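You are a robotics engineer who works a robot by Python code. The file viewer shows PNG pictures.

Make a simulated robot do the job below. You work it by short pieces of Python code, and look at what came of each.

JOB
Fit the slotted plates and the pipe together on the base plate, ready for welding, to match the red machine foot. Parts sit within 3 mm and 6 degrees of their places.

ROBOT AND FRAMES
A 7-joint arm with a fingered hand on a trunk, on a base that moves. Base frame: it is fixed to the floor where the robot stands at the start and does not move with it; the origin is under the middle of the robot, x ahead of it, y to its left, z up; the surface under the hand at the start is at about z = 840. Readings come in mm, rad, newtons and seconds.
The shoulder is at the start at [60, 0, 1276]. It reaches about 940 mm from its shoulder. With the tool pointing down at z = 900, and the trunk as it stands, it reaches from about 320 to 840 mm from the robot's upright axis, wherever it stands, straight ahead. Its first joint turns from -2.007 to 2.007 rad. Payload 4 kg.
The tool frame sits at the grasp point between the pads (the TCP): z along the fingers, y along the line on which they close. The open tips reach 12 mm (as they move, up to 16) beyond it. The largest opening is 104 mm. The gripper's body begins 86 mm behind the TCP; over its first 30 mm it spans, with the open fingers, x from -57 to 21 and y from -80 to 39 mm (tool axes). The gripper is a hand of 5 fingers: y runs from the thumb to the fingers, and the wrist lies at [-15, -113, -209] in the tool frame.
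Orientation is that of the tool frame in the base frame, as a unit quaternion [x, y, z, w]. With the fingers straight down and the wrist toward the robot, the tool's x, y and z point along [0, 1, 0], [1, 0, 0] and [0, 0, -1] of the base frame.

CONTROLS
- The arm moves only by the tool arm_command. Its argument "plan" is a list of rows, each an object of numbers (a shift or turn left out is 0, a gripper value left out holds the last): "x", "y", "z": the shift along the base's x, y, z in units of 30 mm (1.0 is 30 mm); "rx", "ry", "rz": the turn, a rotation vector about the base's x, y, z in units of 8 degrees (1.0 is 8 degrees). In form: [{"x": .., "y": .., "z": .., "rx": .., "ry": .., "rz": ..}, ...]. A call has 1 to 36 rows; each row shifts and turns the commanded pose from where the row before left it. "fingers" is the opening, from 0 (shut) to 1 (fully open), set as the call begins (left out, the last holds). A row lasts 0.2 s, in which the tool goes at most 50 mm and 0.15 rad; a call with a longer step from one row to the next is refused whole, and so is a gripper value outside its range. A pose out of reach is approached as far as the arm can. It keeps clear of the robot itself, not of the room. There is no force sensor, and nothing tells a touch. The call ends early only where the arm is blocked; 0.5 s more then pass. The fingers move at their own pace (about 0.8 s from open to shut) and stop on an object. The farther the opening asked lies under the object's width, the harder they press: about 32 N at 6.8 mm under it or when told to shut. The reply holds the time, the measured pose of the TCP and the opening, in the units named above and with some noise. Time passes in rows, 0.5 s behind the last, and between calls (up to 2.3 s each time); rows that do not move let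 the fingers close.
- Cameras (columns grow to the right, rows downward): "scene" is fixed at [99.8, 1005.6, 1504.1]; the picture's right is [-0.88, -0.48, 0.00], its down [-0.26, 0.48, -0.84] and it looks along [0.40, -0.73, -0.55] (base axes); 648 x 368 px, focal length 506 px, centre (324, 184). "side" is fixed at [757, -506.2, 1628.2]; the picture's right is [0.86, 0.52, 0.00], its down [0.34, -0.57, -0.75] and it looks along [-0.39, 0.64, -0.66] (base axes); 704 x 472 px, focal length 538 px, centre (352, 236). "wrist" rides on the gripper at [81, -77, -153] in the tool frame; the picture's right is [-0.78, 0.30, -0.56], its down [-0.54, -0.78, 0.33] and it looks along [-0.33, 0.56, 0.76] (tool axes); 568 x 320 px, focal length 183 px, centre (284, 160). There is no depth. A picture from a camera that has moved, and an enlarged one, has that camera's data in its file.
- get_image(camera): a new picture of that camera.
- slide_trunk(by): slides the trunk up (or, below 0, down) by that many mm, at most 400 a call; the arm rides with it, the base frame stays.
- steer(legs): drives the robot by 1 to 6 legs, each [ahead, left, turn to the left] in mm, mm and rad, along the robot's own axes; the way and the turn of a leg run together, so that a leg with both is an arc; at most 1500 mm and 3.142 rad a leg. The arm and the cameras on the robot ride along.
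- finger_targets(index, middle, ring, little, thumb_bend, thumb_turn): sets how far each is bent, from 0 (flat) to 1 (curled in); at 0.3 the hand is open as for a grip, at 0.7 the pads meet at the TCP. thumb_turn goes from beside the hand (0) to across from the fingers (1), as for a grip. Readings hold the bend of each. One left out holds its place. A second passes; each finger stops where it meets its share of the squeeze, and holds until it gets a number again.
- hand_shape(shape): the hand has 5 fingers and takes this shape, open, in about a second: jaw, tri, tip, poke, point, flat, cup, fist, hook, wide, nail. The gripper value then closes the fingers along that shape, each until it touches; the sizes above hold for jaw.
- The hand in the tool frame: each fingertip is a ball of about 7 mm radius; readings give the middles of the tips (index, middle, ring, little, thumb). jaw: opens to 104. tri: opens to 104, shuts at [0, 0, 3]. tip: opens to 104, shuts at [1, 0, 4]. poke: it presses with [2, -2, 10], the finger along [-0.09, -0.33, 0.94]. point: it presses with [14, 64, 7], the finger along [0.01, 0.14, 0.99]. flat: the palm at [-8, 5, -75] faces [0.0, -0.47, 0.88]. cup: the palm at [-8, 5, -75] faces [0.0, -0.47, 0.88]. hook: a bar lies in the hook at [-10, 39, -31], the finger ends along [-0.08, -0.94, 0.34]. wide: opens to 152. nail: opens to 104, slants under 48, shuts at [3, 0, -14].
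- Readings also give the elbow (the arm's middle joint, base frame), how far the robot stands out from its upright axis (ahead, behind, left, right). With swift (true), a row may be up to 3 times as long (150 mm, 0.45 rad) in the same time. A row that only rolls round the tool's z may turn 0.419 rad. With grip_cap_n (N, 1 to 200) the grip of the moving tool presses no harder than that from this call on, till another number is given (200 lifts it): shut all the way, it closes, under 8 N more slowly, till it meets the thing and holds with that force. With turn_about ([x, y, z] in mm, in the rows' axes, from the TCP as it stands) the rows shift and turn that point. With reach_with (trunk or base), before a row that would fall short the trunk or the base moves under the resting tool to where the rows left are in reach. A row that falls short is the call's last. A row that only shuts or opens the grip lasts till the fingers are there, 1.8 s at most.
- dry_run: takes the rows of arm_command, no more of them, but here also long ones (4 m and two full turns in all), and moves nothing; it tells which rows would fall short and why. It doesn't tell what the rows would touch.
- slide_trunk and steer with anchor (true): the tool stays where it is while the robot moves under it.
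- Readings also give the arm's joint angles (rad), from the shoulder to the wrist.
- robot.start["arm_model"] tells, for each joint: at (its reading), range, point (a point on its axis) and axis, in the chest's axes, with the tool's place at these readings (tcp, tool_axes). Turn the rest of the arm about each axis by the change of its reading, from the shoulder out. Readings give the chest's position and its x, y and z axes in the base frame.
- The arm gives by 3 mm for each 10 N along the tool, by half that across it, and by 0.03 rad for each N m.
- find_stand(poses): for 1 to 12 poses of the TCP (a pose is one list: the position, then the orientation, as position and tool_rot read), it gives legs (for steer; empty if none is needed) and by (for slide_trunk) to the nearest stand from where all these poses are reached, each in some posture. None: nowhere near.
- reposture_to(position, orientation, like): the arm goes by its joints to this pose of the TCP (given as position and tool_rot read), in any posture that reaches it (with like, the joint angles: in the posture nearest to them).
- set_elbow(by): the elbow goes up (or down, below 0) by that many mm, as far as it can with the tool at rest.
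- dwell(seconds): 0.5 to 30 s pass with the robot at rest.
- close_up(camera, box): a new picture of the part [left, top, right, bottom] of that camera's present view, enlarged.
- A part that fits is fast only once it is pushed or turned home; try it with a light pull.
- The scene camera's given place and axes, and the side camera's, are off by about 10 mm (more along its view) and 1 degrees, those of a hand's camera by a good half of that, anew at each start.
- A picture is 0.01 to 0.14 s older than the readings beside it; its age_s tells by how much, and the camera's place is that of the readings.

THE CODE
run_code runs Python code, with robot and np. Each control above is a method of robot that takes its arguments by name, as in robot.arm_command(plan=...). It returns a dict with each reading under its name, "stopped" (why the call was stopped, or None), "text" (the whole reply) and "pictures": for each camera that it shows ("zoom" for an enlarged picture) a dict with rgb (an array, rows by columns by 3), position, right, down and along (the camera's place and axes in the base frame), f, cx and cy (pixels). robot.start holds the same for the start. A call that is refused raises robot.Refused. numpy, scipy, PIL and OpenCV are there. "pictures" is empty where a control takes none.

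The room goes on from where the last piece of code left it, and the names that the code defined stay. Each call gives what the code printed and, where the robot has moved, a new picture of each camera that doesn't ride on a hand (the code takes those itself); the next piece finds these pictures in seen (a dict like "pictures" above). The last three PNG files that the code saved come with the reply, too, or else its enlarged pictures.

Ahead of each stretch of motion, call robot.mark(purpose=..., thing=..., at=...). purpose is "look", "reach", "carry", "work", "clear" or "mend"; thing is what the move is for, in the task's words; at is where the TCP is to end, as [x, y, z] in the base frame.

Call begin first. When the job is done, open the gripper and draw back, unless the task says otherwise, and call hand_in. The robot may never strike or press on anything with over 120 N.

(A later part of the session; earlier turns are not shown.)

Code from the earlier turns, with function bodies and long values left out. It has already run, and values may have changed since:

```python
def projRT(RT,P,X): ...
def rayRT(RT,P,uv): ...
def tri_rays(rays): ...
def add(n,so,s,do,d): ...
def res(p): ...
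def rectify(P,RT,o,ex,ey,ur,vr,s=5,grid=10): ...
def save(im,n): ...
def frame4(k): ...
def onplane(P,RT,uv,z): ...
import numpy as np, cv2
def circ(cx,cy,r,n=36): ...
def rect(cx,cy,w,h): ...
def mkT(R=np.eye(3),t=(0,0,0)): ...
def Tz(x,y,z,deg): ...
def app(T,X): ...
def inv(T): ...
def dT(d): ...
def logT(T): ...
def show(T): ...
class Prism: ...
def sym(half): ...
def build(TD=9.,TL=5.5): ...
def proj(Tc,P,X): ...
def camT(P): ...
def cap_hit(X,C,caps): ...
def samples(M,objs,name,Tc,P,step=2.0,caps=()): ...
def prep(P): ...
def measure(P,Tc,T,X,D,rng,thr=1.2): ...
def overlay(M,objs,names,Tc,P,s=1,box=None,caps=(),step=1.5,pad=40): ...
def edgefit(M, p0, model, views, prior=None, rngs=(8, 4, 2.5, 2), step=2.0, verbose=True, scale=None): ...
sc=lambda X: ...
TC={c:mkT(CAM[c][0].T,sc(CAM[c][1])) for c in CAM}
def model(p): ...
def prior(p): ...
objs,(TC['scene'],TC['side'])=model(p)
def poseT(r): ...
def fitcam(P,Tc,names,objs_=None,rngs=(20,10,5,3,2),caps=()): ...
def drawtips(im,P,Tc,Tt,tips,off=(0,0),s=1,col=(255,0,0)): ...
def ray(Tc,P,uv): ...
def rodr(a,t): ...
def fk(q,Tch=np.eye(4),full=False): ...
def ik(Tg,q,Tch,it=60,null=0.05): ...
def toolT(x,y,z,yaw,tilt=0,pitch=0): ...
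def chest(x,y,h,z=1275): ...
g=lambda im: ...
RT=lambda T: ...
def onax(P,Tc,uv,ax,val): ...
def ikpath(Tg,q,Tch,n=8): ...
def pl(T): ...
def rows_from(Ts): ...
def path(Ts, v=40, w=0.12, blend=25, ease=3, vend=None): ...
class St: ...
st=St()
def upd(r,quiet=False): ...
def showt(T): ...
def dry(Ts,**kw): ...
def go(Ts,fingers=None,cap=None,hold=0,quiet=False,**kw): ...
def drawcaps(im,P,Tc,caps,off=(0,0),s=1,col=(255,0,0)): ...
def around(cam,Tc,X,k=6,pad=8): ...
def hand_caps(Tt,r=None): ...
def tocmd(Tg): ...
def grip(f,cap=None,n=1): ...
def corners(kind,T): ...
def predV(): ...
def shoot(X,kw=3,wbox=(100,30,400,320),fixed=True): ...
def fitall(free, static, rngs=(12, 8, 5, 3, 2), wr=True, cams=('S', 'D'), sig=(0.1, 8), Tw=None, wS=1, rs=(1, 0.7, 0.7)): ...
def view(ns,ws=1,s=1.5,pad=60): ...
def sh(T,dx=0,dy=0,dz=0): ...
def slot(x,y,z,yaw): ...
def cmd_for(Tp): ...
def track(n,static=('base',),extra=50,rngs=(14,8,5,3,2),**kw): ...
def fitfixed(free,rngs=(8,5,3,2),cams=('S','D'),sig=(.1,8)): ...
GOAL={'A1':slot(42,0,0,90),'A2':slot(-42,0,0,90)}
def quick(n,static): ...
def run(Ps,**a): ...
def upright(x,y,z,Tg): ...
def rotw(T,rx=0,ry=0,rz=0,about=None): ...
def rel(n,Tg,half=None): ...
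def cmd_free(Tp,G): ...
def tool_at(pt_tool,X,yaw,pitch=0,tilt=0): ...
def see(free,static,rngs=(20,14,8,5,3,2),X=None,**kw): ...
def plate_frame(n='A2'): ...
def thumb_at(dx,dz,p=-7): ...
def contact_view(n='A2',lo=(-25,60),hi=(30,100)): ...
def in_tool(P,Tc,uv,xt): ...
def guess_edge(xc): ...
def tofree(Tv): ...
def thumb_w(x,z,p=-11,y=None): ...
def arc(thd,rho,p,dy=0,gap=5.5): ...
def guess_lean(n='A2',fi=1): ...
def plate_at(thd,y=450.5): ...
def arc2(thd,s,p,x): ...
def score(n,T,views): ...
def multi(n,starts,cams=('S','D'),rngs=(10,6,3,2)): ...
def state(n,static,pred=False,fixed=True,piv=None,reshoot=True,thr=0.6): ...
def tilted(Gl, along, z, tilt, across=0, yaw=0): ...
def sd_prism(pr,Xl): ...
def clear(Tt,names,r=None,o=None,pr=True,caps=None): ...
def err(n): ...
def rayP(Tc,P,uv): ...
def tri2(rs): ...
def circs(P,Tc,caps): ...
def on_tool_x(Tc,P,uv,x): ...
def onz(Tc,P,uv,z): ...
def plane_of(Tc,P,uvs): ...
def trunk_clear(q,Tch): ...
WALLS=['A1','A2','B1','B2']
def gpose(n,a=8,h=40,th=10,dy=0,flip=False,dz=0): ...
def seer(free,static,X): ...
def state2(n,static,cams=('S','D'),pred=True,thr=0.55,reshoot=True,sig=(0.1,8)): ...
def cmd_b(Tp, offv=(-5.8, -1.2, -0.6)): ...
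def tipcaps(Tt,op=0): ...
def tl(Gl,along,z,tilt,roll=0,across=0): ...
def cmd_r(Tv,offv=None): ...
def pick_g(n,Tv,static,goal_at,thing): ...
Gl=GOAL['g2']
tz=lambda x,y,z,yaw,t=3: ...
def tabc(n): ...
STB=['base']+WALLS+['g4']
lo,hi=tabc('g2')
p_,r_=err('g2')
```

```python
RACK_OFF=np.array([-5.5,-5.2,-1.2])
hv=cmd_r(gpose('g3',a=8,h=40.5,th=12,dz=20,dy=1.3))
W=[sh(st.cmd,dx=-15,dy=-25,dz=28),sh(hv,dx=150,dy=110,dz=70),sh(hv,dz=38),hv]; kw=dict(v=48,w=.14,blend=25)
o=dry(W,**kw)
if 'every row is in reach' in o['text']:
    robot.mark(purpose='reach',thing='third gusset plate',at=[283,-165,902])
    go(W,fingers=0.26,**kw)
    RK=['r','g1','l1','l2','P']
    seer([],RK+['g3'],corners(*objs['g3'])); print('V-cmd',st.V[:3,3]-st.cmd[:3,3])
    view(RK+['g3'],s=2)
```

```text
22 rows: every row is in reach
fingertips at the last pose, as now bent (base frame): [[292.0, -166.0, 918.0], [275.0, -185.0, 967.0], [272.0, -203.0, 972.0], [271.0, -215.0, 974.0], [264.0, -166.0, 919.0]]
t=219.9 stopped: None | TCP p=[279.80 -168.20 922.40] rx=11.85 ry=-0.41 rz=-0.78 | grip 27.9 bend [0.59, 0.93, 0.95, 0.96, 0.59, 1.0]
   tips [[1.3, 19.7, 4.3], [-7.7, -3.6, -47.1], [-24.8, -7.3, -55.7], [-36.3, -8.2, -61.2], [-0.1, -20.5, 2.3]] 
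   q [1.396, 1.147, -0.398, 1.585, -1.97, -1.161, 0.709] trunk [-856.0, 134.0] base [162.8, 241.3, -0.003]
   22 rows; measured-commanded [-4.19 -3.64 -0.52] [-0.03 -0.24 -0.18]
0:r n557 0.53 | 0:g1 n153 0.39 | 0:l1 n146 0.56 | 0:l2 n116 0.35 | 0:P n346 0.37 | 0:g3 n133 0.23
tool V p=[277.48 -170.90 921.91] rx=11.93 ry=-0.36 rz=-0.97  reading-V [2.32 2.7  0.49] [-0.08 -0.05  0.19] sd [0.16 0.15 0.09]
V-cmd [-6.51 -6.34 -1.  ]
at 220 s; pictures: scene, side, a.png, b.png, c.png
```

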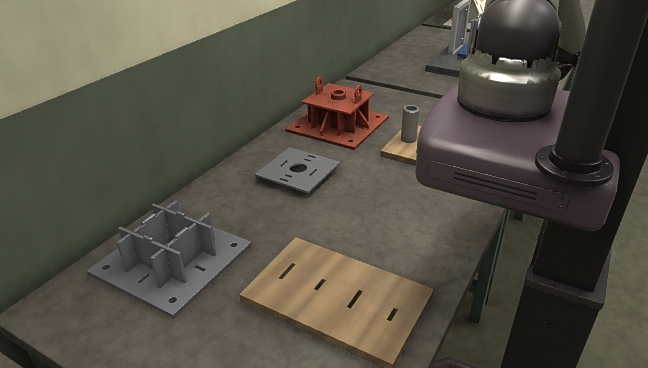

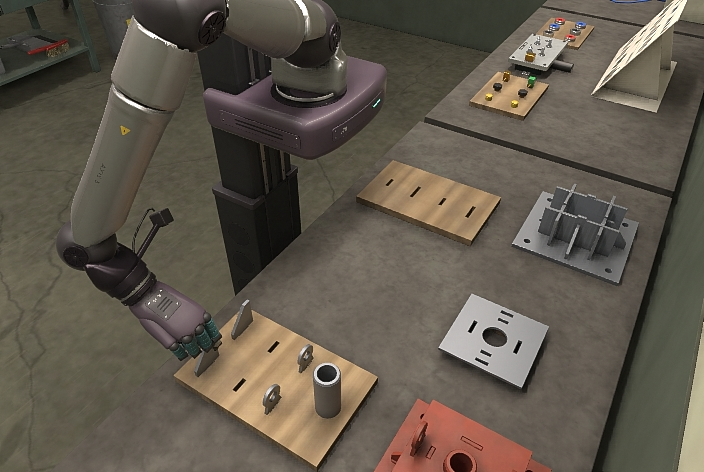

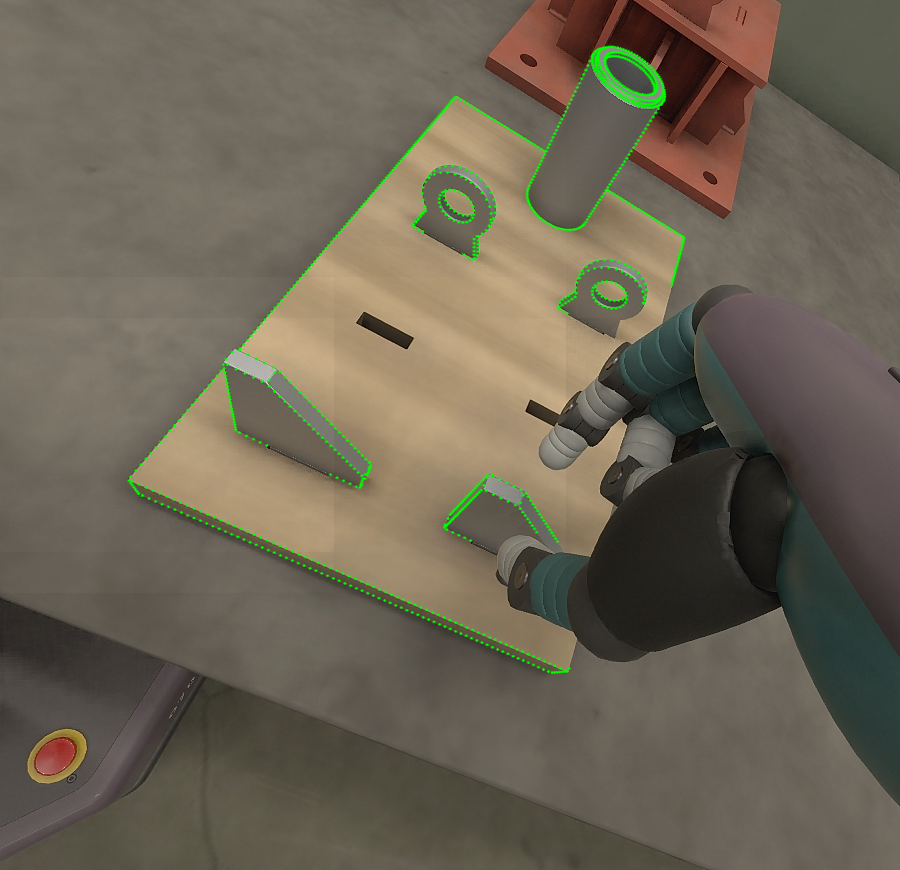

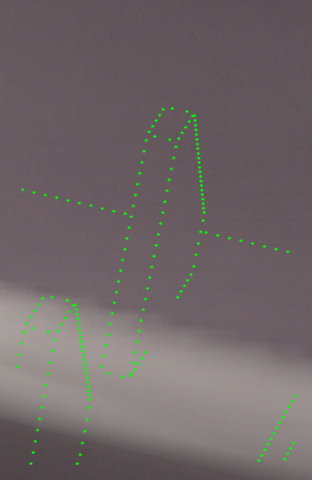

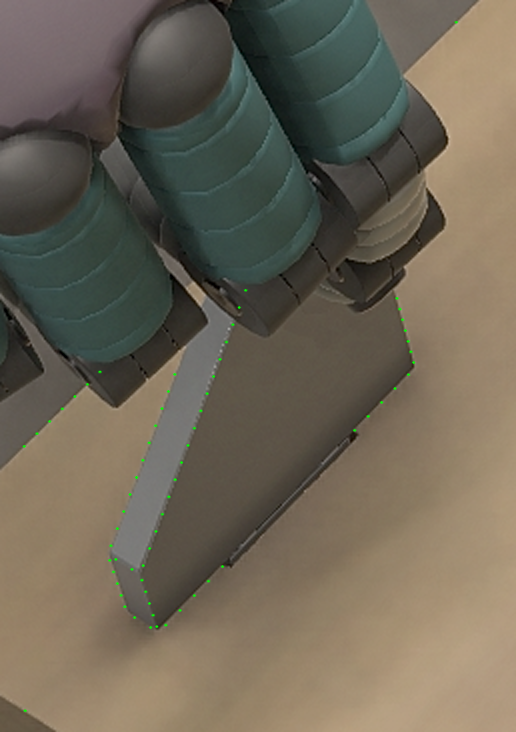

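```python
pick_g('g3',gpose('g3',a=8,h=40.5,th=12,dy=1.0),RK,[668,512,894],'third gusset plate')
Gl=GOAL['g3']
W=[cmd_for(tz(283,-172,915,90)),cmd_for(tz(400,-90,940,82)),cmd_for(tz(560,120,935,50)),cmd_b(tz(600,440,915,8)),cmd_b(tl(Gl,-25,38,3.5)),cmd_b(tl(Gl,-6,21,3.5))]
kw=dict(v=32,w=.1,ease=4,blend=25)
o=dry(W,**kw); o2=robot.dry_run(plan=rows_from([st.cmd]+W)); print(o2['text'])
```

```text
t=221.2 stopped: None | TCP p=[281.40 -165.70 901.90] rx=11.86 ry=0.03 rz=-0.32 | grip 18.8 bend [0.64, 0.94, 0.96, 0.96, 0.63, 1.0]
   tips [[0.9, 15.3, 4.5], [-8.9, -4.4, -48.4], [-24.8, -6.9, -56.3], [-35.4, -7.9, -61.9], [0.0, -15.2, 2.4]] 
   q [1.396, 1.194, -0.389, 1.566, -1.953, -1.138, 0.684] trunk [-856.0, 134.0] base [162.8, 241.3, -0.003]
   4 rows; measured-commanded [-3.31 -2.29 -0.82] [-0.09 -0.16  0.02]
t=222.7 stopped: None | TCP p=[281.50 -165.50 901.50] rx=11.86 ry=0.03 rz=-0.32 | grip 4.2 bend [0.69, 0.95, 0.97, 0.98, 0.68, 1.0]
   tips [[0.6, 7.9, 3.7], [-9.0, -3.9, -50.5], [-24.1, -6.7, -58.6], [-36.1, -7.9, -64.6], [0.0, -9.3, 1.8]] 
   q [1.396, 1.194, -0.389, 1.566, -1.953, -1.136, 0.684] trunk [-856.0, 134.0] base [162.8, 241.3, -0.003]
scores [0.82 0.82 0.82 0.82 0.82 0.82 0.82]
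0:r n566 0.33 | 0:g1 n155 0.46 | 0:l1 n147 0.56 | 0:l2 n138 0.43 | 0:P n336 0.38 | 0:g3 n116 0.30 | 1:g3 n52 0.26
tool V p=[278.69 -168.28 900.56] rx=11.80 ry=0.01 rz=-0.50  reading-V [2.81 2.78 0.94] [0.06 0.03 0.18] sd [0.17 0.14 0.08]
g3 p=[277.06 -175.94 858.35] rx=1.48 ry=-0.55 rz=92.00 sd [0.16 0.18 0.16] [0.1  0.1  0.16]
in hand p=[-16.14 -1.55 39.74] rx=-178.00 ry=-11.23 rz=-2.55  change [ 1.52 -0.58  2.9 ] [ 2.91 -0.14  0.99]  pinch at [ 9.26  1.06 38.78]
t=224.3 stopped: None | TCP p=[280.00 -165.80 917.00] rx=11.78 ry=0.11 rz=-0.31 | grip 1.9 bend [0.68, 1.0, 1.0, 1.0, 0.69, 1.0]
   tips [[0.6, 7.9, 3.7], [-8.8, -2.7, -57.2], [-24.9, -6.1, -62.7], [-36.3, -6.9, -69.3], [0.2, -9.6, 3.0]] 
   q [1.388, 1.161, -0.401, 1.583, -1.963, -1.152, 0.696] trunk [-856.0, 134.0] base [162.8, 241.3, -0.003]
   5 rows; measured-commanded [-4.71 -2.39  0.28] [-0.17 -0.08  0.03]
scores [0.84 0.84 0.84 0.84 0.84 0.84 0.49]
0:r n568 0.39 | 0:g1 n154 0.42 | 0:l1 n147 0.57 | 0:l2 n138 0.39 | 0:P n346 0.37 | 0:g3 n132 0.31 | 1:g3 n88 0.45
tool V p=[278.31 -168.92 914.81] rx=11.81 ry=0.03 rz=-0.50  reading-V [1.69 3.12 2.19] [-0.03  0.09  0.18] sd [0.18 0.16 0.08]
g3 p=[276.44 -175.27 871.19] rx=2.32 ry=-2.41 rz=92.83 sd [0.11 0.15 0.15] [0.08 0.07 0.12]
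in hand p=[-15.15 -1.79 41.39] rx=-177.02 ry=-9.38 rz=-3.38  change [ 0.84 -1.82  0.9 ] [ 1.3   0.14 -1.43]  pinch at [ 9.25  1.37 39.92]
31 rows: every row is in reach
fingertips at the last pose, as now bent (base frame): [[657.0, 502.0, 911.0], [635.0, 516.0, 968.0], [618.0, 521.0, 970.0], [605.0, 523.0, 973.0], [657.0, 519.0, 912.0]]
every row is in reach
fingertips at the last pose, as now bent (base frame): [[658.0, 502.0, 911.0], [635.0, 515.0, 968.0], [618.0, 521.0, 970.0], [605.0, 523.0, 973.0], [658.0, 519.0, 911.0]]
at 224 s; pictures: scene, side, a.png, b.png, c.png
```

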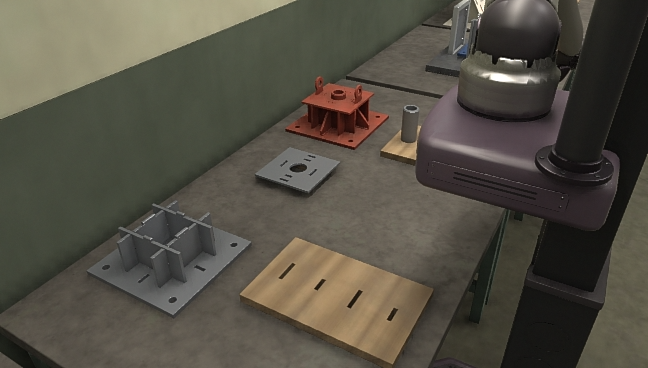

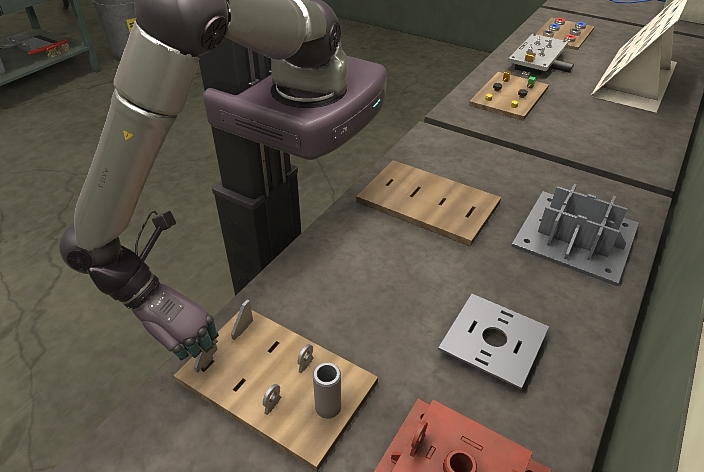

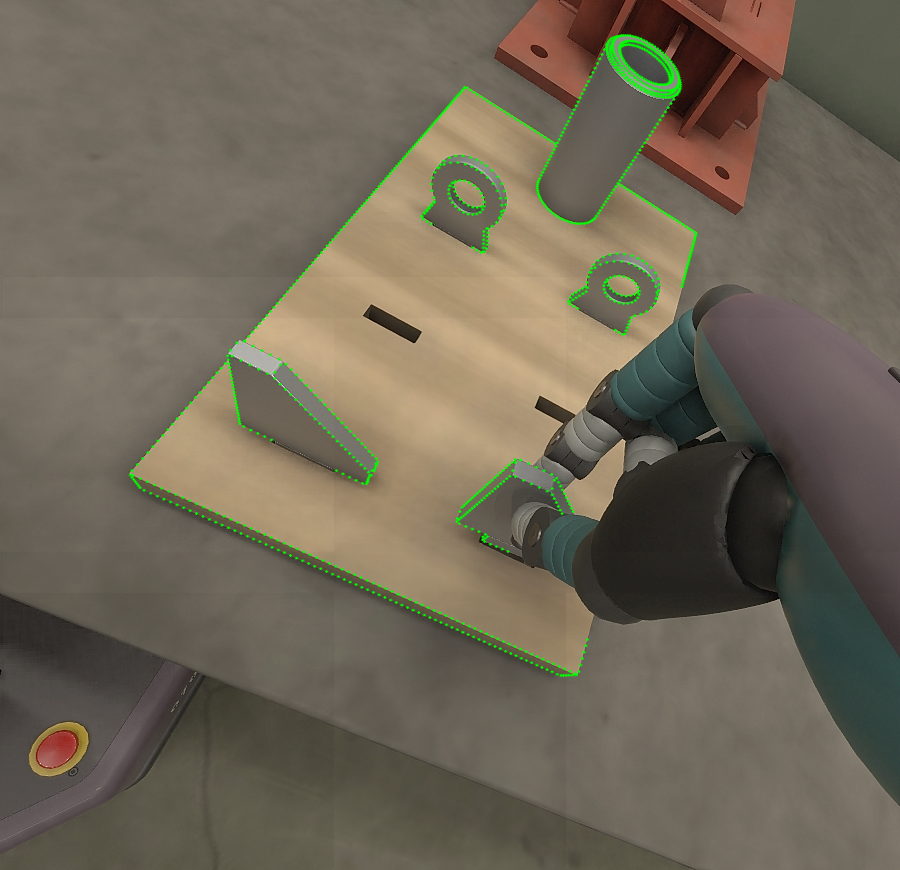

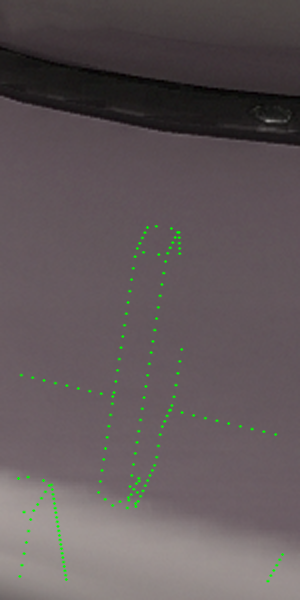

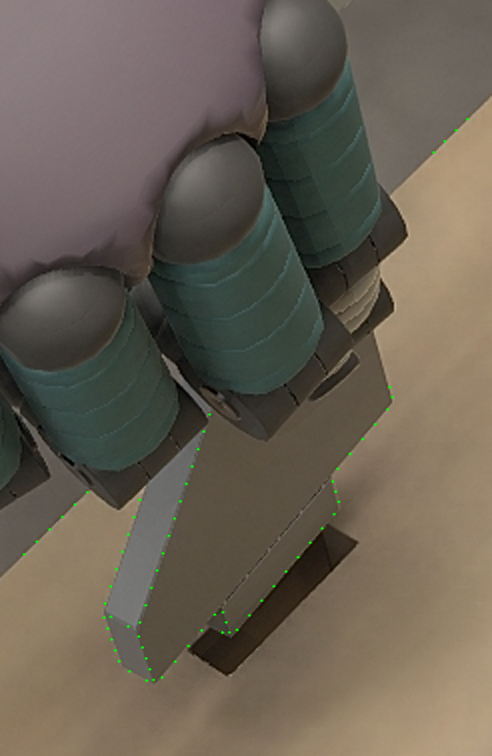

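```python
STB=['base']+WALLS+['g4']
go(W,**kw)
state2('g3',STB); print('V-cmd',st.V[:3,3]-st.cmd[:3,3])
if st.score>.6:
    go([cmd_for(tl(Gl,0.7,12.6,6,1.4))],v=5,w=.03,ease=1)
    state2('g3',STB)
view(['g3']+STB,s=2)
```

```text
t=231.8 stopped: None | TCP p=[656.50 509.60 914.60] rx=13.07 ry=-2.29 rz=-94.18 | grip 2.0 bend [0.69, 1.0, 1.0, 1.0, 0.68, 1.0]
   tips [[1.5, 6.8, 4.0], [-8.8, -2.7, -57.2], [-24.5, -5.4, -63.9], [-37.8, -5.0, -69.4], [1.3, -9.2, 2.9]] 
   q [-0.545, 1.299, 0.431, 1.236, 2.108, -1.377, -0.049] trunk [-856.0, 134.0] base [162.8, 241.3, -0.003]
   31 rows; measured-commanded [-4.28 -2.83 -0.68] [-0.23  0.11 -0.25]
scores [0.76 0.76 0.76 0.76 0.76 0.76 0.76]
0:base n626 0.16 | 0:A1 n315 0.22 | 0:A2 n392 0.73 | 0:B1 n307 0.33 | 0:B2 n313 0.48 | 0:g4 n78 0.69 | 0:g3 n128 0.47 | 1:g3 n119 0.39 | 2:g3 n120 0.27
tool V p=[652.67 508.91 914.10] rx=13.13 ry=-2.39 rz=-94.28  reading-V [3.83 0.69 0.5 ] [0.1  0.05 0.09] sd [0.07 0.07 0.05]
g3 p=[649.87 509.85 870.02] rx=1.00 ry=-6.30 rz=-1.69 sd [0.09 0.09 0.15] [0.05 0.05 0.06]
in hand p=[-12.79 -2.56 42.21] rx=-176.07 ry=-6.72 rz=-2.33  change [ 1.1  -2.72 -0.88] [ 2.5   0.61 -0.45]  pinch at [ 8.64  1.64 39.98]
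g3 vs place: dpos [-6.26 -1.85 20.12] drot [ 0.94 -6.31 -1.02] | tab corners (along, across, height) [-5.15 -1.49  9.46] [-5.3  -1.93 12.1 ]
V-cmd [-8.11 -3.52 -1.17]
t=232.7 stopped: None | TCP p=[661.40 511.00 906.40] rx=12.92 ry=-1.84 rz=-93.09 | grip 2.0 bend [0.69, 1.0, 1.0, 1.0, 0.68, 1.0]
   tips [[1.5, 6.8, 4.0], [-8.8, -2.7, -57.2], [-24.5, -5.4, -63.9], [-37.8, -5.0, -69.4], [1.3, -9.2, 2.9]] 
   q [-0.541, 1.316, 0.429, 1.218, 2.094, -1.361, -0.066] trunk [-856.0, 134.0] base [162.8, 241.3, -0.003]
   3 rows; measured-commanded [-5.62 -2.74 -1.33] [-0.18 -0.06 -0.28]
scores [0.81 0.81 0.81 0.81 0.81 0.81 0.81]
0:base n602 0.17 | 0:A1 n333 0.32 | 0:A2 n375 0.59 | 0:B1 n291 0.27 | 0:B2 n314 0.50 | 0:g4 n65 1.05 | 0:g3 n97 0.35 | 1:g3 n129 0.35 | 2:g3 n112 0.29
tool V p=[657.77 510.33 906.76] rx=12.78 ry=-1.92 rz=-93.54  reading-V [ 3.63  0.67 -0.36] [ 0.07 -0.15  0.45] sd [0.07 0.07 0.05]
g3 p=[654.87 511.62 862.67] rx=1.45 ry=-6.15 rz=-0.93 sd [0.09 0.09 0.14] [0.06 0.05 0.06]
in hand p=[-12.64 -2.59 42.28] rx=-176.09 ry=-6.53 rz=-2.40  change [-0.03 -0.18  0.09] [ 0.16  0.02 -0.05]  pinch at [ 8.61  1.59 40.  ]
g3 vs place: dpos [-1.28 -0.03 12.78] drot [ 1.43 -6.16 -0.24] | tab corners (along, across, height) [-0.2   0.27  2.15] [-0.34  0.14  4.72]
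at 233 s; pictures: scene, side, a.png, b.png, c.png
```

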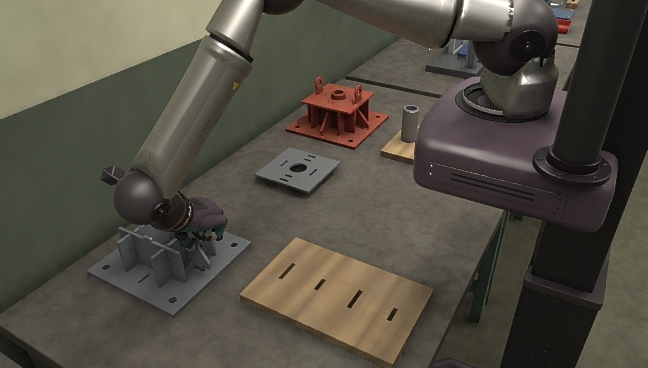

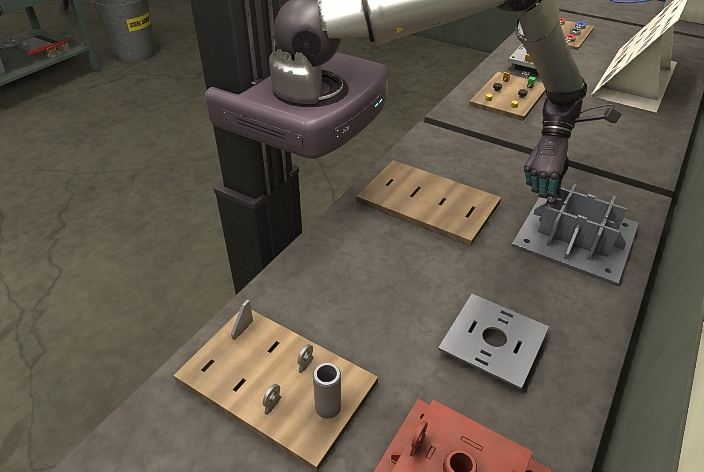

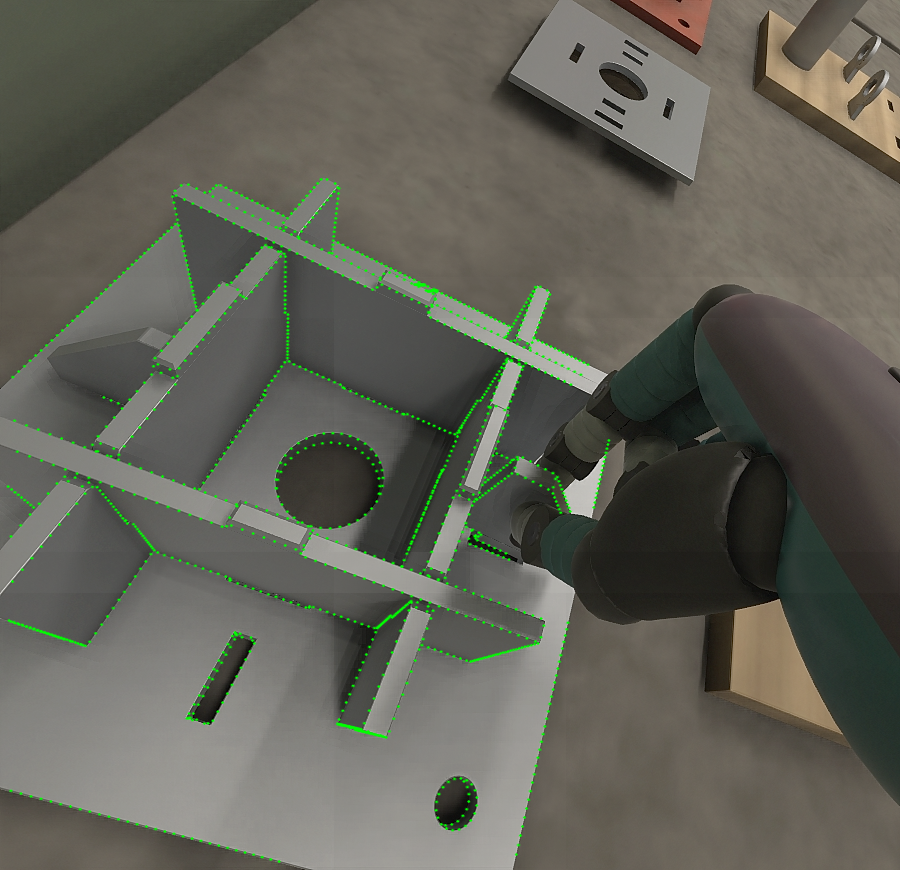

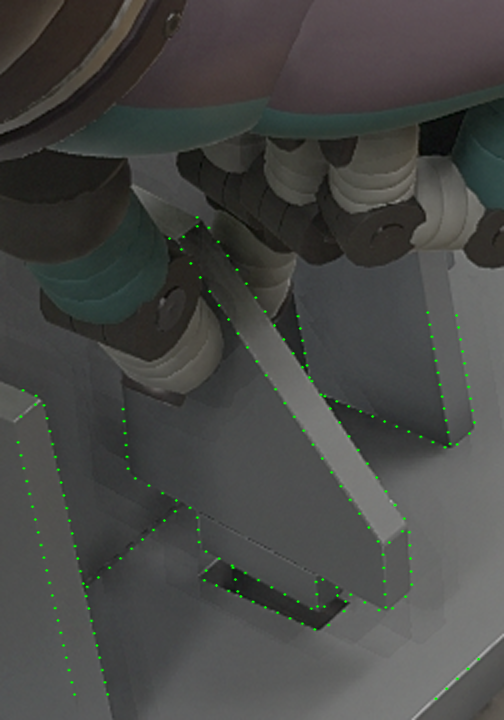

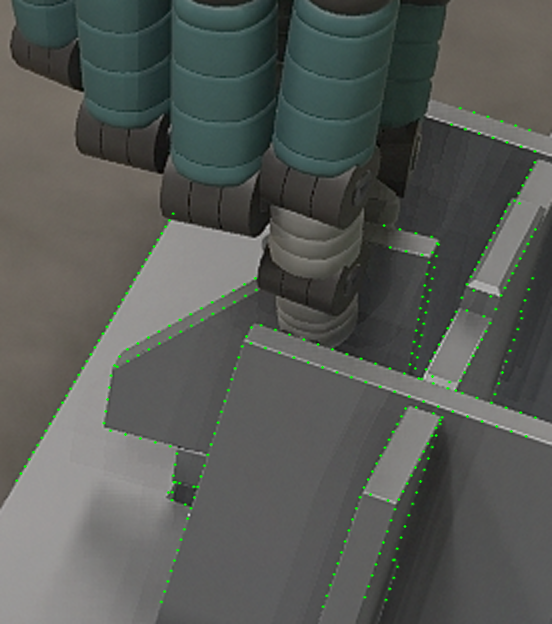

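```python
def sink(n,static,tilt=6,roll=1.4,cams=('S','D'),keep=0):
    Gl=GOAL[n]; lo,hi=tabc(n)
    go([cmd_for(tl(Gl,0.6,11.8,tilt,roll)),cmd_for(tl(Gl,0.6,9.1,tilt,roll))],v=2,w=.03,ease=1,blend=.3)
    state2(n,static,cams=cams); lo,hi=tabc(n)
    if not(st.score>.6 and lo[2]<-0.6 and abs(lo[1])<1.6): print('STOP 1'); return
    go([cmd_for(tl(Gl,-0.7,9.0,tilt,roll)),cmd_for(tl(Gl,-0.5,5,tilt-1.5,roll))],v=2,w=.03,ease=1,blend=.3)
    state2(n,static,cams=cams); p_,r_=err(n)
    if not(st.score>.6 and p_[2]<6.3): print('STOP 2'); return
    go([cmd_for(tl(Gl,0,2.2,2,roll*.8)),cmd_for(tl(Gl,0,-0.3,0,roll*.6))],v=2.5,w=.03,ease=1,blend=.5)
    state2(n,static,cams=cams,sig=(0.05,1.0))
sink('g3',STB)
view(['g3']+STB,s=2)
```

```text
t=233.7 stopped: None | TCP p=[662.60 512.50 902.40] rx=12.91 ry=-1.92 rz=-92.41 | grip 2.0 bend [0.69, 1.0, 1.0, 1.0, 0.68, 1.0]
   tips [[1.5, 6.8, 4.0], [-8.8, -2.7, -57.2], [-24.5, -5.4, -63.9], [-37.8, -5.0, -69.4], [1.3, -9.2, 2.9]] 
   q [-0.543, 1.328, 0.428, 1.21, 2.086, -1.354, -0.075] trunk [-856.0, 134.0] base [162.8, 241.3, -0.003]
   3 rows; measured-commanded [-5.44 -1.08 -1.64] [-0.21 -0.21  0.1 ]
scores [0.79 0.79 0.79 0.79 0.79 0.79 0.78]
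0:base n573 0.17 | 0:A1 n339 0.32 | 0:A2 n357 0.59 | 0:B1 n286 0.37 | 0:B2 n321 0.53 | 0:g4 n41 0.44 | 0:g3 n78 0.39 | 1:g3 n125 0.35 | 2:g3 n102 0.27
tool V p=[659.90 510.95 902.92] rx=12.94 ry=-1.84 rz=-92.65  reading-V [ 2.7   1.55 -0.52] [-0.08  0.03  0.24] sd [0.07 0.07 0.04]
g3 p=[656.89 511.85 858.86] rx=0.96 ry=-6.03 rz=-0.11 sd [0.1  0.08 0.15] [0.06 0.06 0.06]
in hand p=[-12.83 -2.18 42.21] rx=-176.66 ry=-6.83 rz=-2.35  change [-0.57  0.29 -0.07] [-0.21 -0.4   0.07]  pinch at [ 8.62  1.61 39.99]
g3 vs place: dpos [0.74 0.21 8.97] drot [ 0.99 -6.02  0.55] | tab corners (along, across, height) [ 1.79  0.28 -1.64] [1.66 0.49 0.88]
t=234.9 stopped: None | TCP p=[662.40 510.60 899.00] rx=11.28 ry=-1.32 rz=-93.01 | grip 2.0 bend [0.69, 1.0, 1.0, 1.0, 0.68, 1.0]
   tips [[1.5, 6.8, 4.0], [-8.8, -2.7, -57.2], [-24.5, -5.4, -63.9], [-37.8, -5.0, -69.4], [1.3, -9.2, 2.9]] 
   q [-0.525, 1.333, 0.438, 1.201, 2.098, -1.354, -0.099] trunk [-856.0, 134.0] base [162.8, 241.3, -0.003]
   5 rows; measured-commanded [-4.82 -2.19 -0.97] [ 0.02 -0.13 -0.09]
scores [0.76 0.76 0.76 0.76 0.76 0.76 0.76]
0:base n577 0.20 | 0:A1 n299 0.29 | 0:A2 n302 0.52 | 0:B1 n290 0.35 | 0:B2 n306 0.56 | 0:g4 n41 0.47 | 0:g3 n63 0.40 | 1:g3 n109 0.34 | 2:g3 n98 0.37
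tool V p=[659.08 510.03 899.67] rx=11.46 ry=-1.25 rz=-93.07  reading-V [ 3.32  0.57 -0.67] [-0.05  0.18  0.06] sd [0.07 0.07 0.04]
g3 p=[655.56 511.72 855.65] rx=1.90 ry=-5.35 rz=-0.84 sd [0.16 0.09 0.18] [0.07 0.1  0.07]
in hand p=[-12.27 -2.45 42.38] rx=-176.42 ry=-6.05 rz=-2.12  change [ 0.27 -0.79 -0.18] [ 0.59  0.25 -0.12]  pinch at [ 8.57  1.58 39.99]
g3 vs place: dpos [-0.59  0.07  5.75] drot [ 1.89 -5.36 -0.13] | tab corners (along, across, height) [ 0.34  0.42 -4.72] [ 0.24  0.33 -2.48]
t=236.3 stopped: None | TCP p=[667.30 511.00 893.80] rx=5.80 ry=-2.61 rz=-92.77 | grip 4.0 bend [0.7, 1.0, 1.0, 1.0, 0.68, 1.0]
   tips [[1.5, 6.8, 4.0], [-8.8, -2.7, -57.2], [-24.5, -5.4, -63.9], [-37.8, -5.0, -69.4], [-0.4, -9.4, 2.5]] 
   q [-0.511, 1.388, 0.463, 1.091, 2.136, -1.428, -0.232] trunk [-856.0, 134.0] base [162.8, 241.3, -0.003]
   5 rows; measured-commanded [-4.61 -2.35  0.39] [-0.01  0.04 -0.21]
scores [0.82 0.82 0.82 0.82 0.82 0.82 0.82]
0:base n447 0.29 | 0:A1 n320 0.33 | 0:A2 n354 0.51 | 0:B1 n291 0.37 | 0:B2 n273 0.55 | 0:g3 n34 0.48 | 1:g3 n117 0.39 | 2:g3 n57 0.17
tool V p=[663.37 510.67 892.69] rx=6.04 ry=-2.59 rz=-92.82  reading-V [3.93 0.33 1.11] [-0.01  0.24  0.03] sd [0.06 0.06 0.04]
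g3 p=[656.05 511.46 850.09] rx=0.08 ry=-0.02 rz=-1.24 sd [0.16 0.13 0.19] [0.07 0.1  0.06]
in hand p=[-11.79 -2.35 41.52] rx=-177.17 ry=-5.95 rz=-1.58  change [-0.69 -0.13 -0.53] [ 0.38 -0.06  0.91]  pinch at [ 8.27  1.24 39.08]
g3 vs place: dpos [-0.1  -0.19  0.19] drot [ 0.08 -0.02 -0.62] | tab corners (along, across, height) [-0.09 -0.04 -9.21] [-0.1  -0.31 -9.2 ]
at 236 s; pictures: scene, side, a.png, b.png, c.png
```

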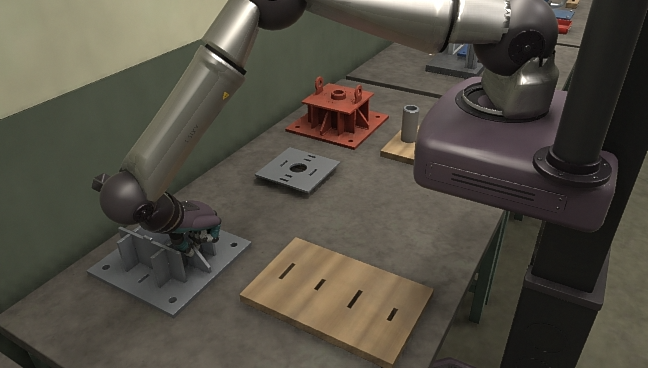

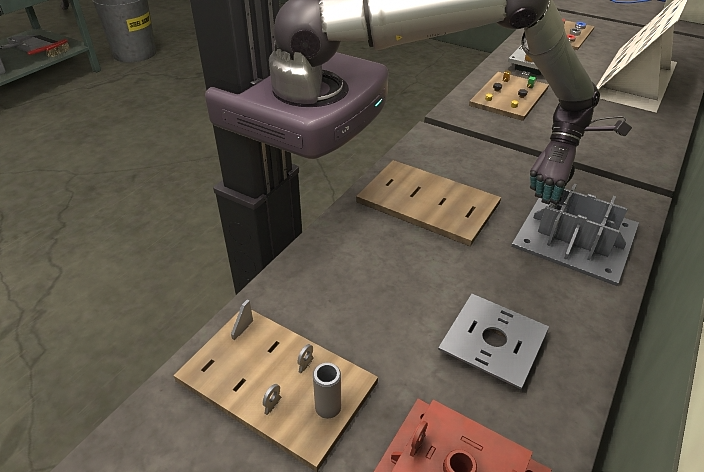

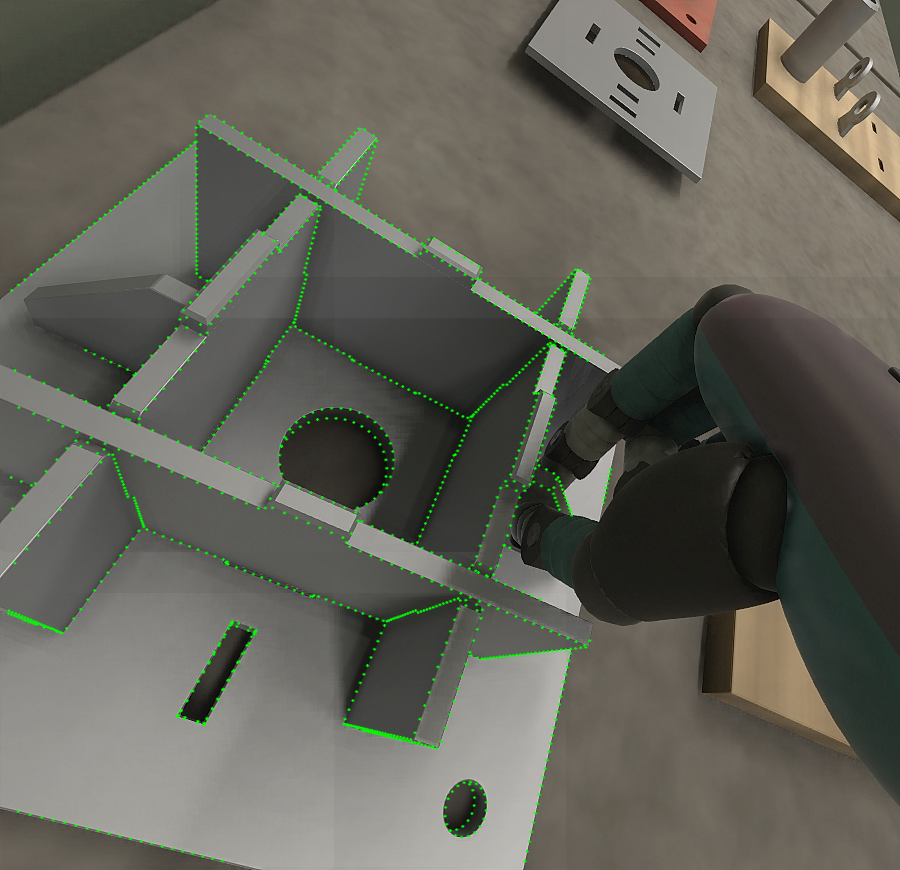

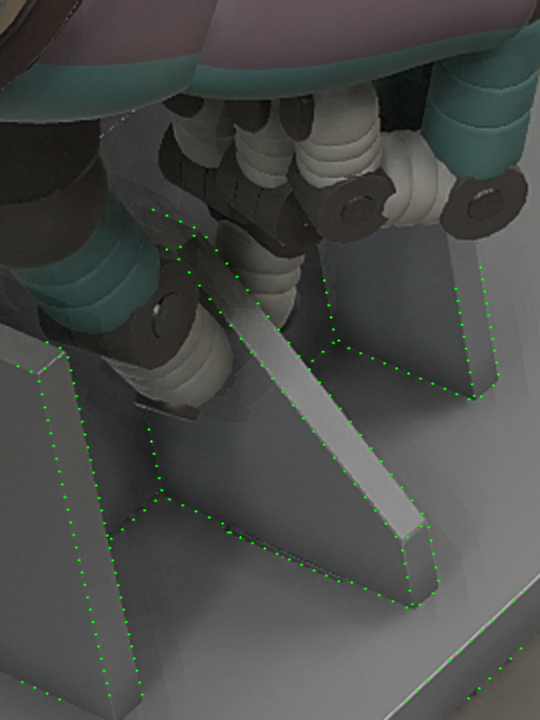

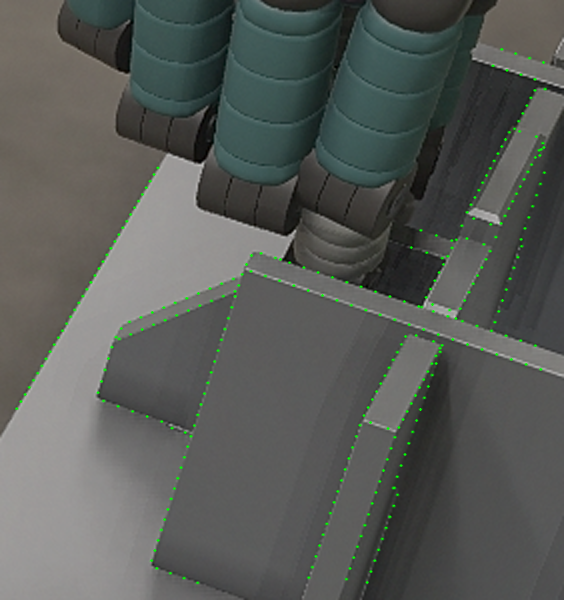

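```python
for nm,us,x in (('little PIP',(484,207),-53),('little DIP',(355,211),-48)): print(nm,on_tool_x(TC['scene'],st.S,np.array(us)/2,x))
def on_tool_y(Tc,P,uv,y):
    o,d=rayP(Tc,P,uv); o=app(inv(st.V),o); d=st.V[:3,:3].T@d; t=(y-o[1])/d[1]; return o+t*d
for nm,us,x in (('mid PIP',(250,196),-8.5),('ring PIP',(165,123),-27),('little PIP',(95,35),-44),('idx PIP',(350,182),7)): print(nm,on_tool_x(TC['side'],st.D,np.array(us)/2,x),[np.round(on_tool_y(TC['side'],st.D,np.array(us)/2,y),1) for y in (15,25,35)])
Xb=app(st.V,np.array([[x,y,z] for x in (-65,30) for y in (-50,55) for z in (-100,15)]))
S2=around('scene',TC['scene'],Xb,k=6); D2=around('side',TC['side'],Xb,k=6)
big=lambda P:dict(P,rgb=cv2.resize(P['rgb'],None,fx=2,fy=2,interpolation=cv2.INTER_CUBIC),f=P['f']*2,cx=P['cx']*2,cy=P['cy']*2)
S3,D3=big(S2),big(D2)
cp=[c for i,c in enumerate(tipcaps(st.V)) if i%6 in (0,5)]
save(circs(S3,TC['scene'],cp),'a.png'); save(circs(D3,TC['side'],cp),'b.png')
```

```text
little PIP [-53.     4.84 -50.57]
little DIP [-48.   -15.13 -63.31]
mid PIP [ -8.5   38.45 -36.43] [array([-13.7,  15. , -21.6]), array([-11.5,  25. , -27.9]), array([ -9.3,  35. , -34.2])]
ring PIP [-27.    30.63 -41.7 ] [array([-30.7,  15. , -32. ]), array([-28.3,  25. , -38.2]), array([-26. ,  35. , -44.4])]
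little PIP [-44.    21.37 -50.08] [array([-45.6,  15. , -46.2]), array([-43.1,  25. , -52.3]), array([-40.6,  35. , -58.4])]
idx PIP [  7.    35.04 -42.26] [array([  2.9,  15. , -29.8]), array([  4.9,  25. , -36. ]), array([  7. ,  35. , -42.2])]
at 236 s; pictures: a.png, b.png
```

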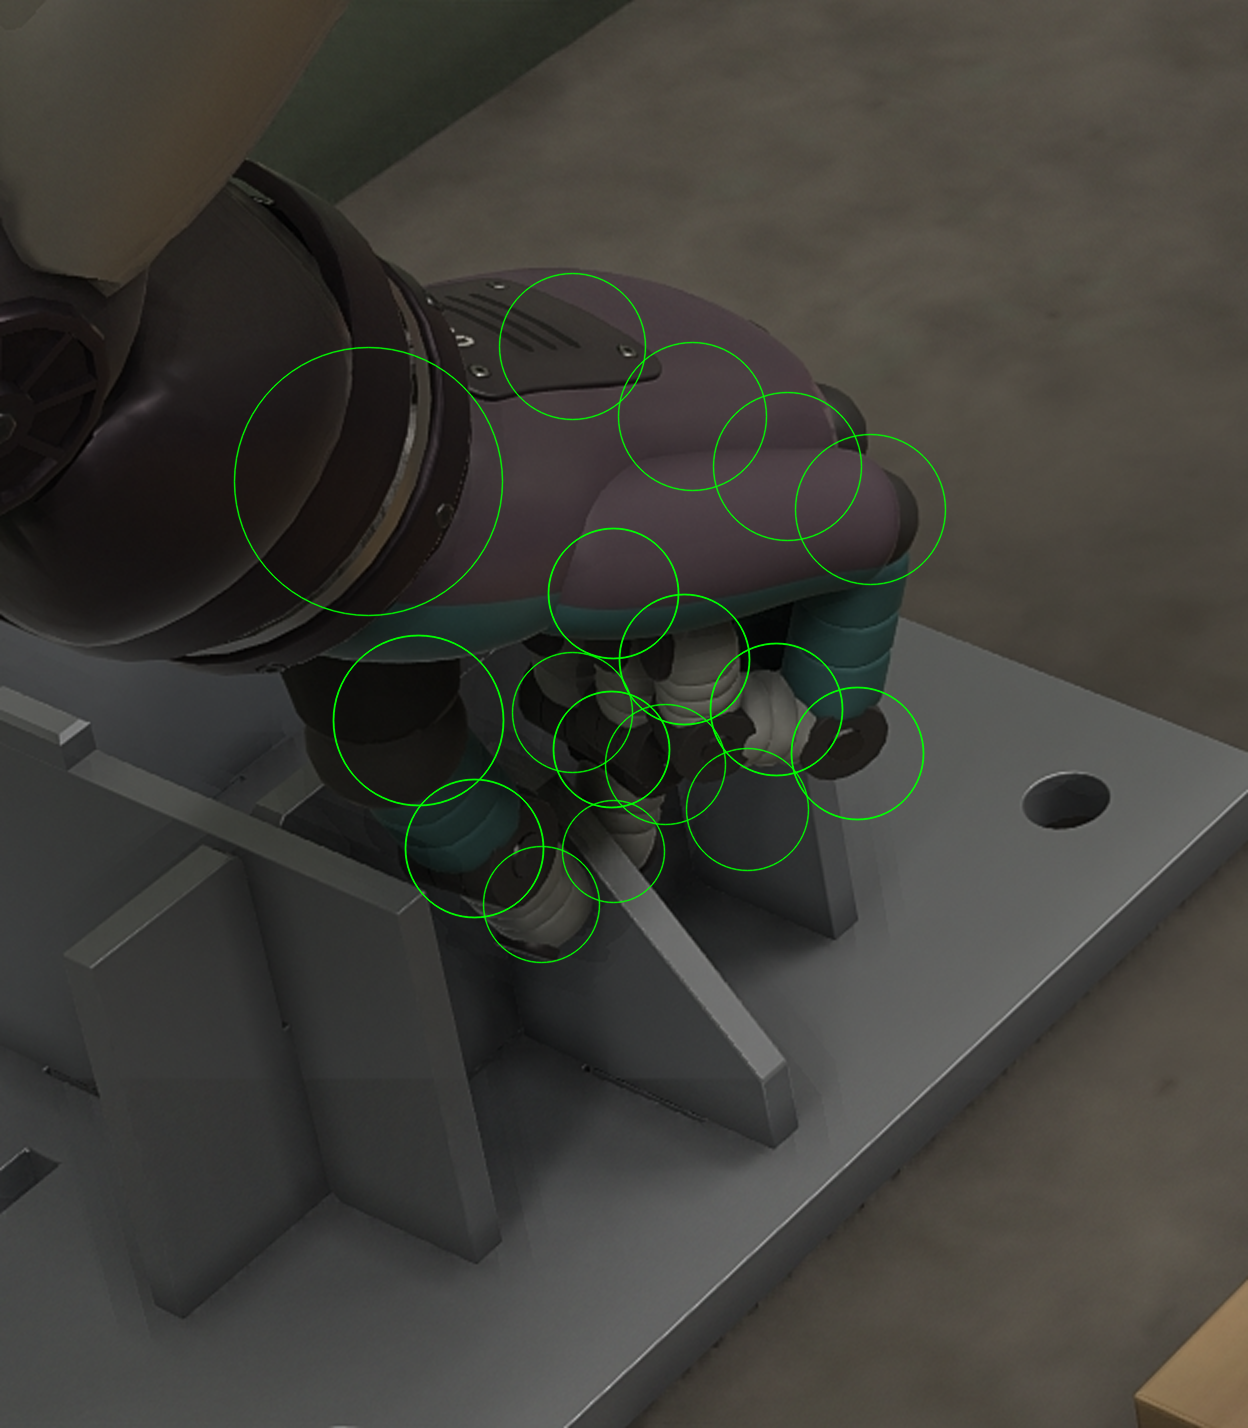

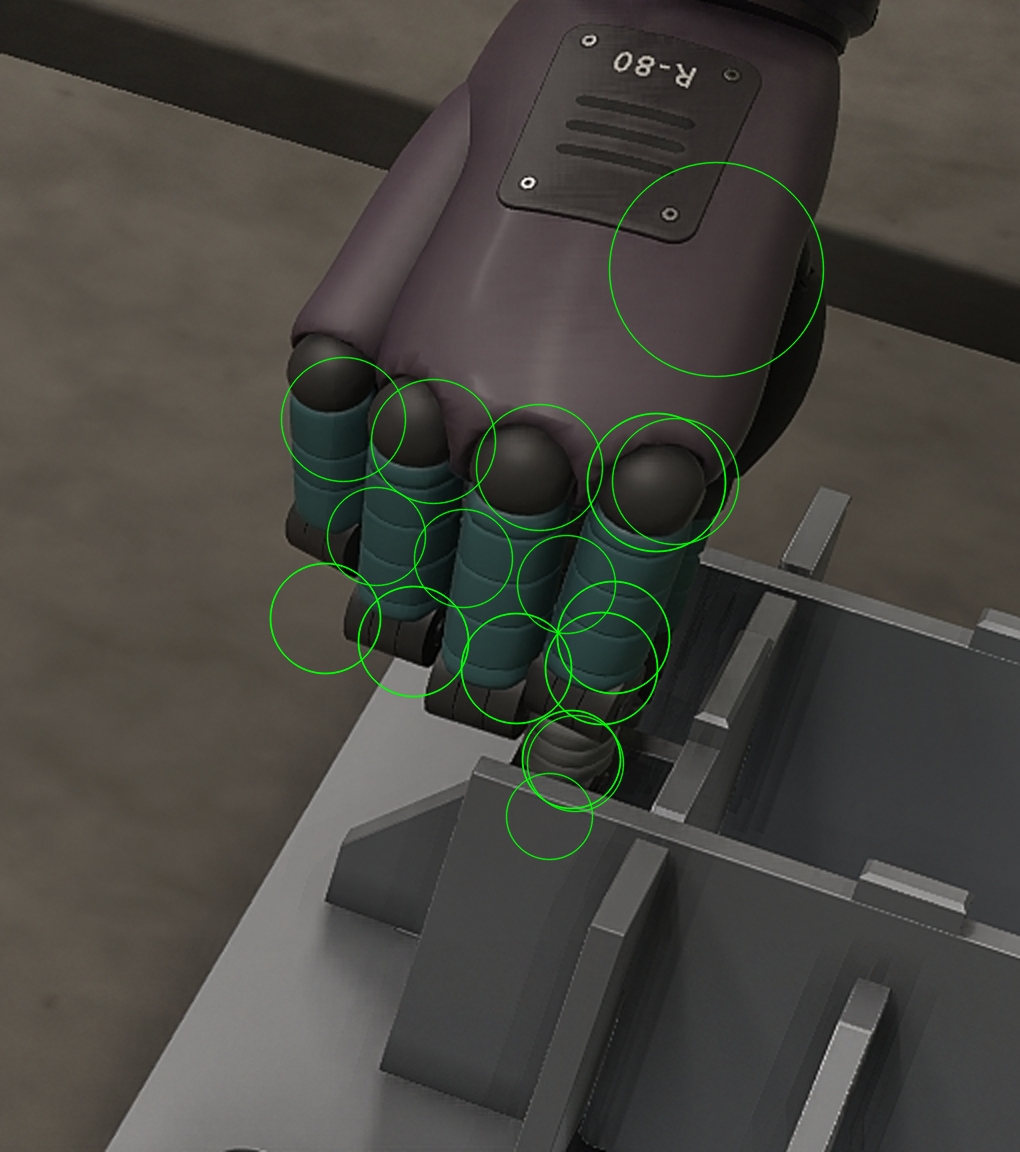

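```python
def tipcaps(Tt,op=0):
    out=[]
    def chain(pts,rs,n=5):
        for (a,ra),(b,rb) in zip(list(zip(pts,rs))[:-1],list(zip(pts,rs))[1:]):
            for t in np.linspace(0,1,n+1): out.append((np.array(a,float)*(1-t)+np.array(b)*t,ra*(1-t)+rb*t))
    e=3*(op>0)
    chain([(14,24,-80),(6,20+.55*op,-36),(3,13+.85*op,-11),(0.6,7+op,4)],[11,10,9,8])
    chain([(4,-25,-95),(2.5,-31-.5*op,-51),(0,-20-.8*op,-18),(0,-9.5-op,2.5)],[19,12.5,10.4,9])
    chain([(-9,30,-77),(-11,26+e,-29),(-9,-2+e,-35+e)],[11,10,9]); chain([(-29,26,-78),(-30,17+e,-35),(-27,-7+e,-42+e)],[11,10,9]); chain([(-47,18,-82),(-47,10+e,-45),(-42,-12+e,-55+e)],[10,9,8])
    return [(app(Tt,c),r_) for c,r_ in out]
print('now',clear(st.V,WALLS,pr=False,caps=tipcaps(st.V)),clear(st.V,WALLS,pr=False,caps=tipcaps(st.V,5)))
o_=dict(objs); objs['gx']=('G',GOAL['g1'])
for th in (10,18,25,32,40):
    Tt=gpose('gx',a=8,h=39.5,th=th,dy=1,flip=True); Tt=rotw(Tt,ry=-2.5,about=app(Tt,[0,0,3.5]))
    print(th,showt(Tt),{k:round(v,1) for k,v in clear(Tt,WALLS,pr=False,caps=tipcaps(Tt)).items()},{k:round(v,1) for k,v in clear(Tt,WALLS,pr=False,caps=tipcaps(Tt,5)).items()},'gusset vs knuckles',round(clear(Tt,['gx'],pr=False,caps=tipcaps(Tt)[36:])['gx'],1))
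del objs['gx']
```

```text
now {'A1': np.float64(92.63628825158665), 'A2': np.float64(8.544918117895847), 'B1': np.float64(4.933348406897382), 'B2': np.float64(2.5212360515913392)} {'A1': np.float64(92.88742304294959), 'A2': np.float64(8.688966171850348), 'B1': np.float64(2.2232635442558912), 'B2': np.float64(-0.8309744248209903)}
10 p=[729.68 574.97 892.93] rx=-9.97 ry=-2.50 rz=-0.62 {'A1': np.float64(4.1), 'A2': np.float64(2.8), 'B1': np.float64(59.2), 'B2': np.float64(0.2)} {'A1': np.float64(1.3), 'A2': np.float64(-0.2), 'B1': np.float64(59.2), 'B2': np.float64(0.1)} gusset vs knuckles 12.5
18 p=[729.69 575.46 892.88] rx=-17.97 ry=-2.50 rz=-0.62 {'A1': np.float64(4.2), 'A2': np.float64(2.4), 'B1': np.float64(68.4), 'B2': np.float64(3.2)} {'A1': np.float64(1.5), 'A2': np.float64(-0.3), 'B1': np.float64(68.5), 'B2': np.float64(3.3)} gusset vs knuckles 13.3
25 p=[729.71 575.88 892.78] rx=-24.97 ry=-2.50 rz=-0.62 {'A1': np.float64(4.2), 'A2': np.float64(3.4), 'B1': np.float64(76.7), 'B2': np.float64(6.9)} {'A1': np.float64(1.4), 'A2': np.float64(0.6), 'B1': np.float64(76.8), 'B2': np.float64(7.1)} gusset vs knuckles 14.4
32 p=[729.72 576.28 892.63] rx=-31.97 ry=-2.50 rz=-0.62 {'A1': np.float64(3.9), 'A2': np.float64(5.3), 'B1': np.float64(85.0), 'B2': np.float64(10.3)} {'A1': np.float64(1.1), 'A2': np.float64(2.5), 'B1': np.float64(85.0), 'B2': np.float64(10.3)} gusset vs knuckles 15.8
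40 p=[729.74 576.72 892.40] rx=-39.97 ry=-2.50 rz=-0.62 {'A1': np.float64(3.6), 'A2': np.float64(7.6), 'B1': np.float64(94.3), 'B2': np.float64(10.5)} {'A1': np.float64(0.7), 'A2': np.float64(4.3), 'B1': np.float64(94.3), 'B2': np.float64(10.5)} gusset vs knuckles 17.7
at 236 s; pictures: none, as the robot has not moved
```

```python
RACK_OFF=np.array([-5.5,-5.2,-1.2])
gp=gpose('g1',a=8,h=40,th=32,dy=1.0,flip=True)
hv=cmd_r(sh(gp,dy=-6,dz=22)); out1=sh(st.cmd,dx=-22,dy=-1,dz=40)
mid=cmd_r(toolT(520,150,985,-125,-8))
W=[out1,sh(out1,dx=-30,dy=-70,dz=42),mid,sh(hv,dx=10,dy=0,dz=42),hv]; kw=dict(v=45,w=.14,blend=25)
o=dry(W,**kw)
Gs=inv(gp)@objs['g1'][1]
back=[cmd_r(Tz(*p)@inv(Gs)) for p in ((280,-86,900,89),(420,40,935,125),(560,300,950,185),(680,560,950,245),(729,600,935,269.4),(729,588,872,269.4),(729,583,850,269.4))]
o2=robot.dry_run(plan=rows_from([st.cmd]+W+back)); print(o2['text'])
```

```text
21 rows: every row is in reach
fingertips at the last pose, as now bent (base frame): [[272.0, -82.0, 920.0], [281.0, -106.0, 977.0], [284.0, -96.0, 991.0], [285.0, -89.0, 1003.0], [288.0, -82.0, 921.0]]
every row is in reach
fingertips at the last pose, as now bent (base frame): [[738.0, 578.0, 890.0], [729.0, 602.0, 947.0], [726.0, 592.0, 961.0], [725.0, 585.0, 973.0], [722.0, 578.0, 891.0]]
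at 236 s; pictures: scene, side
```

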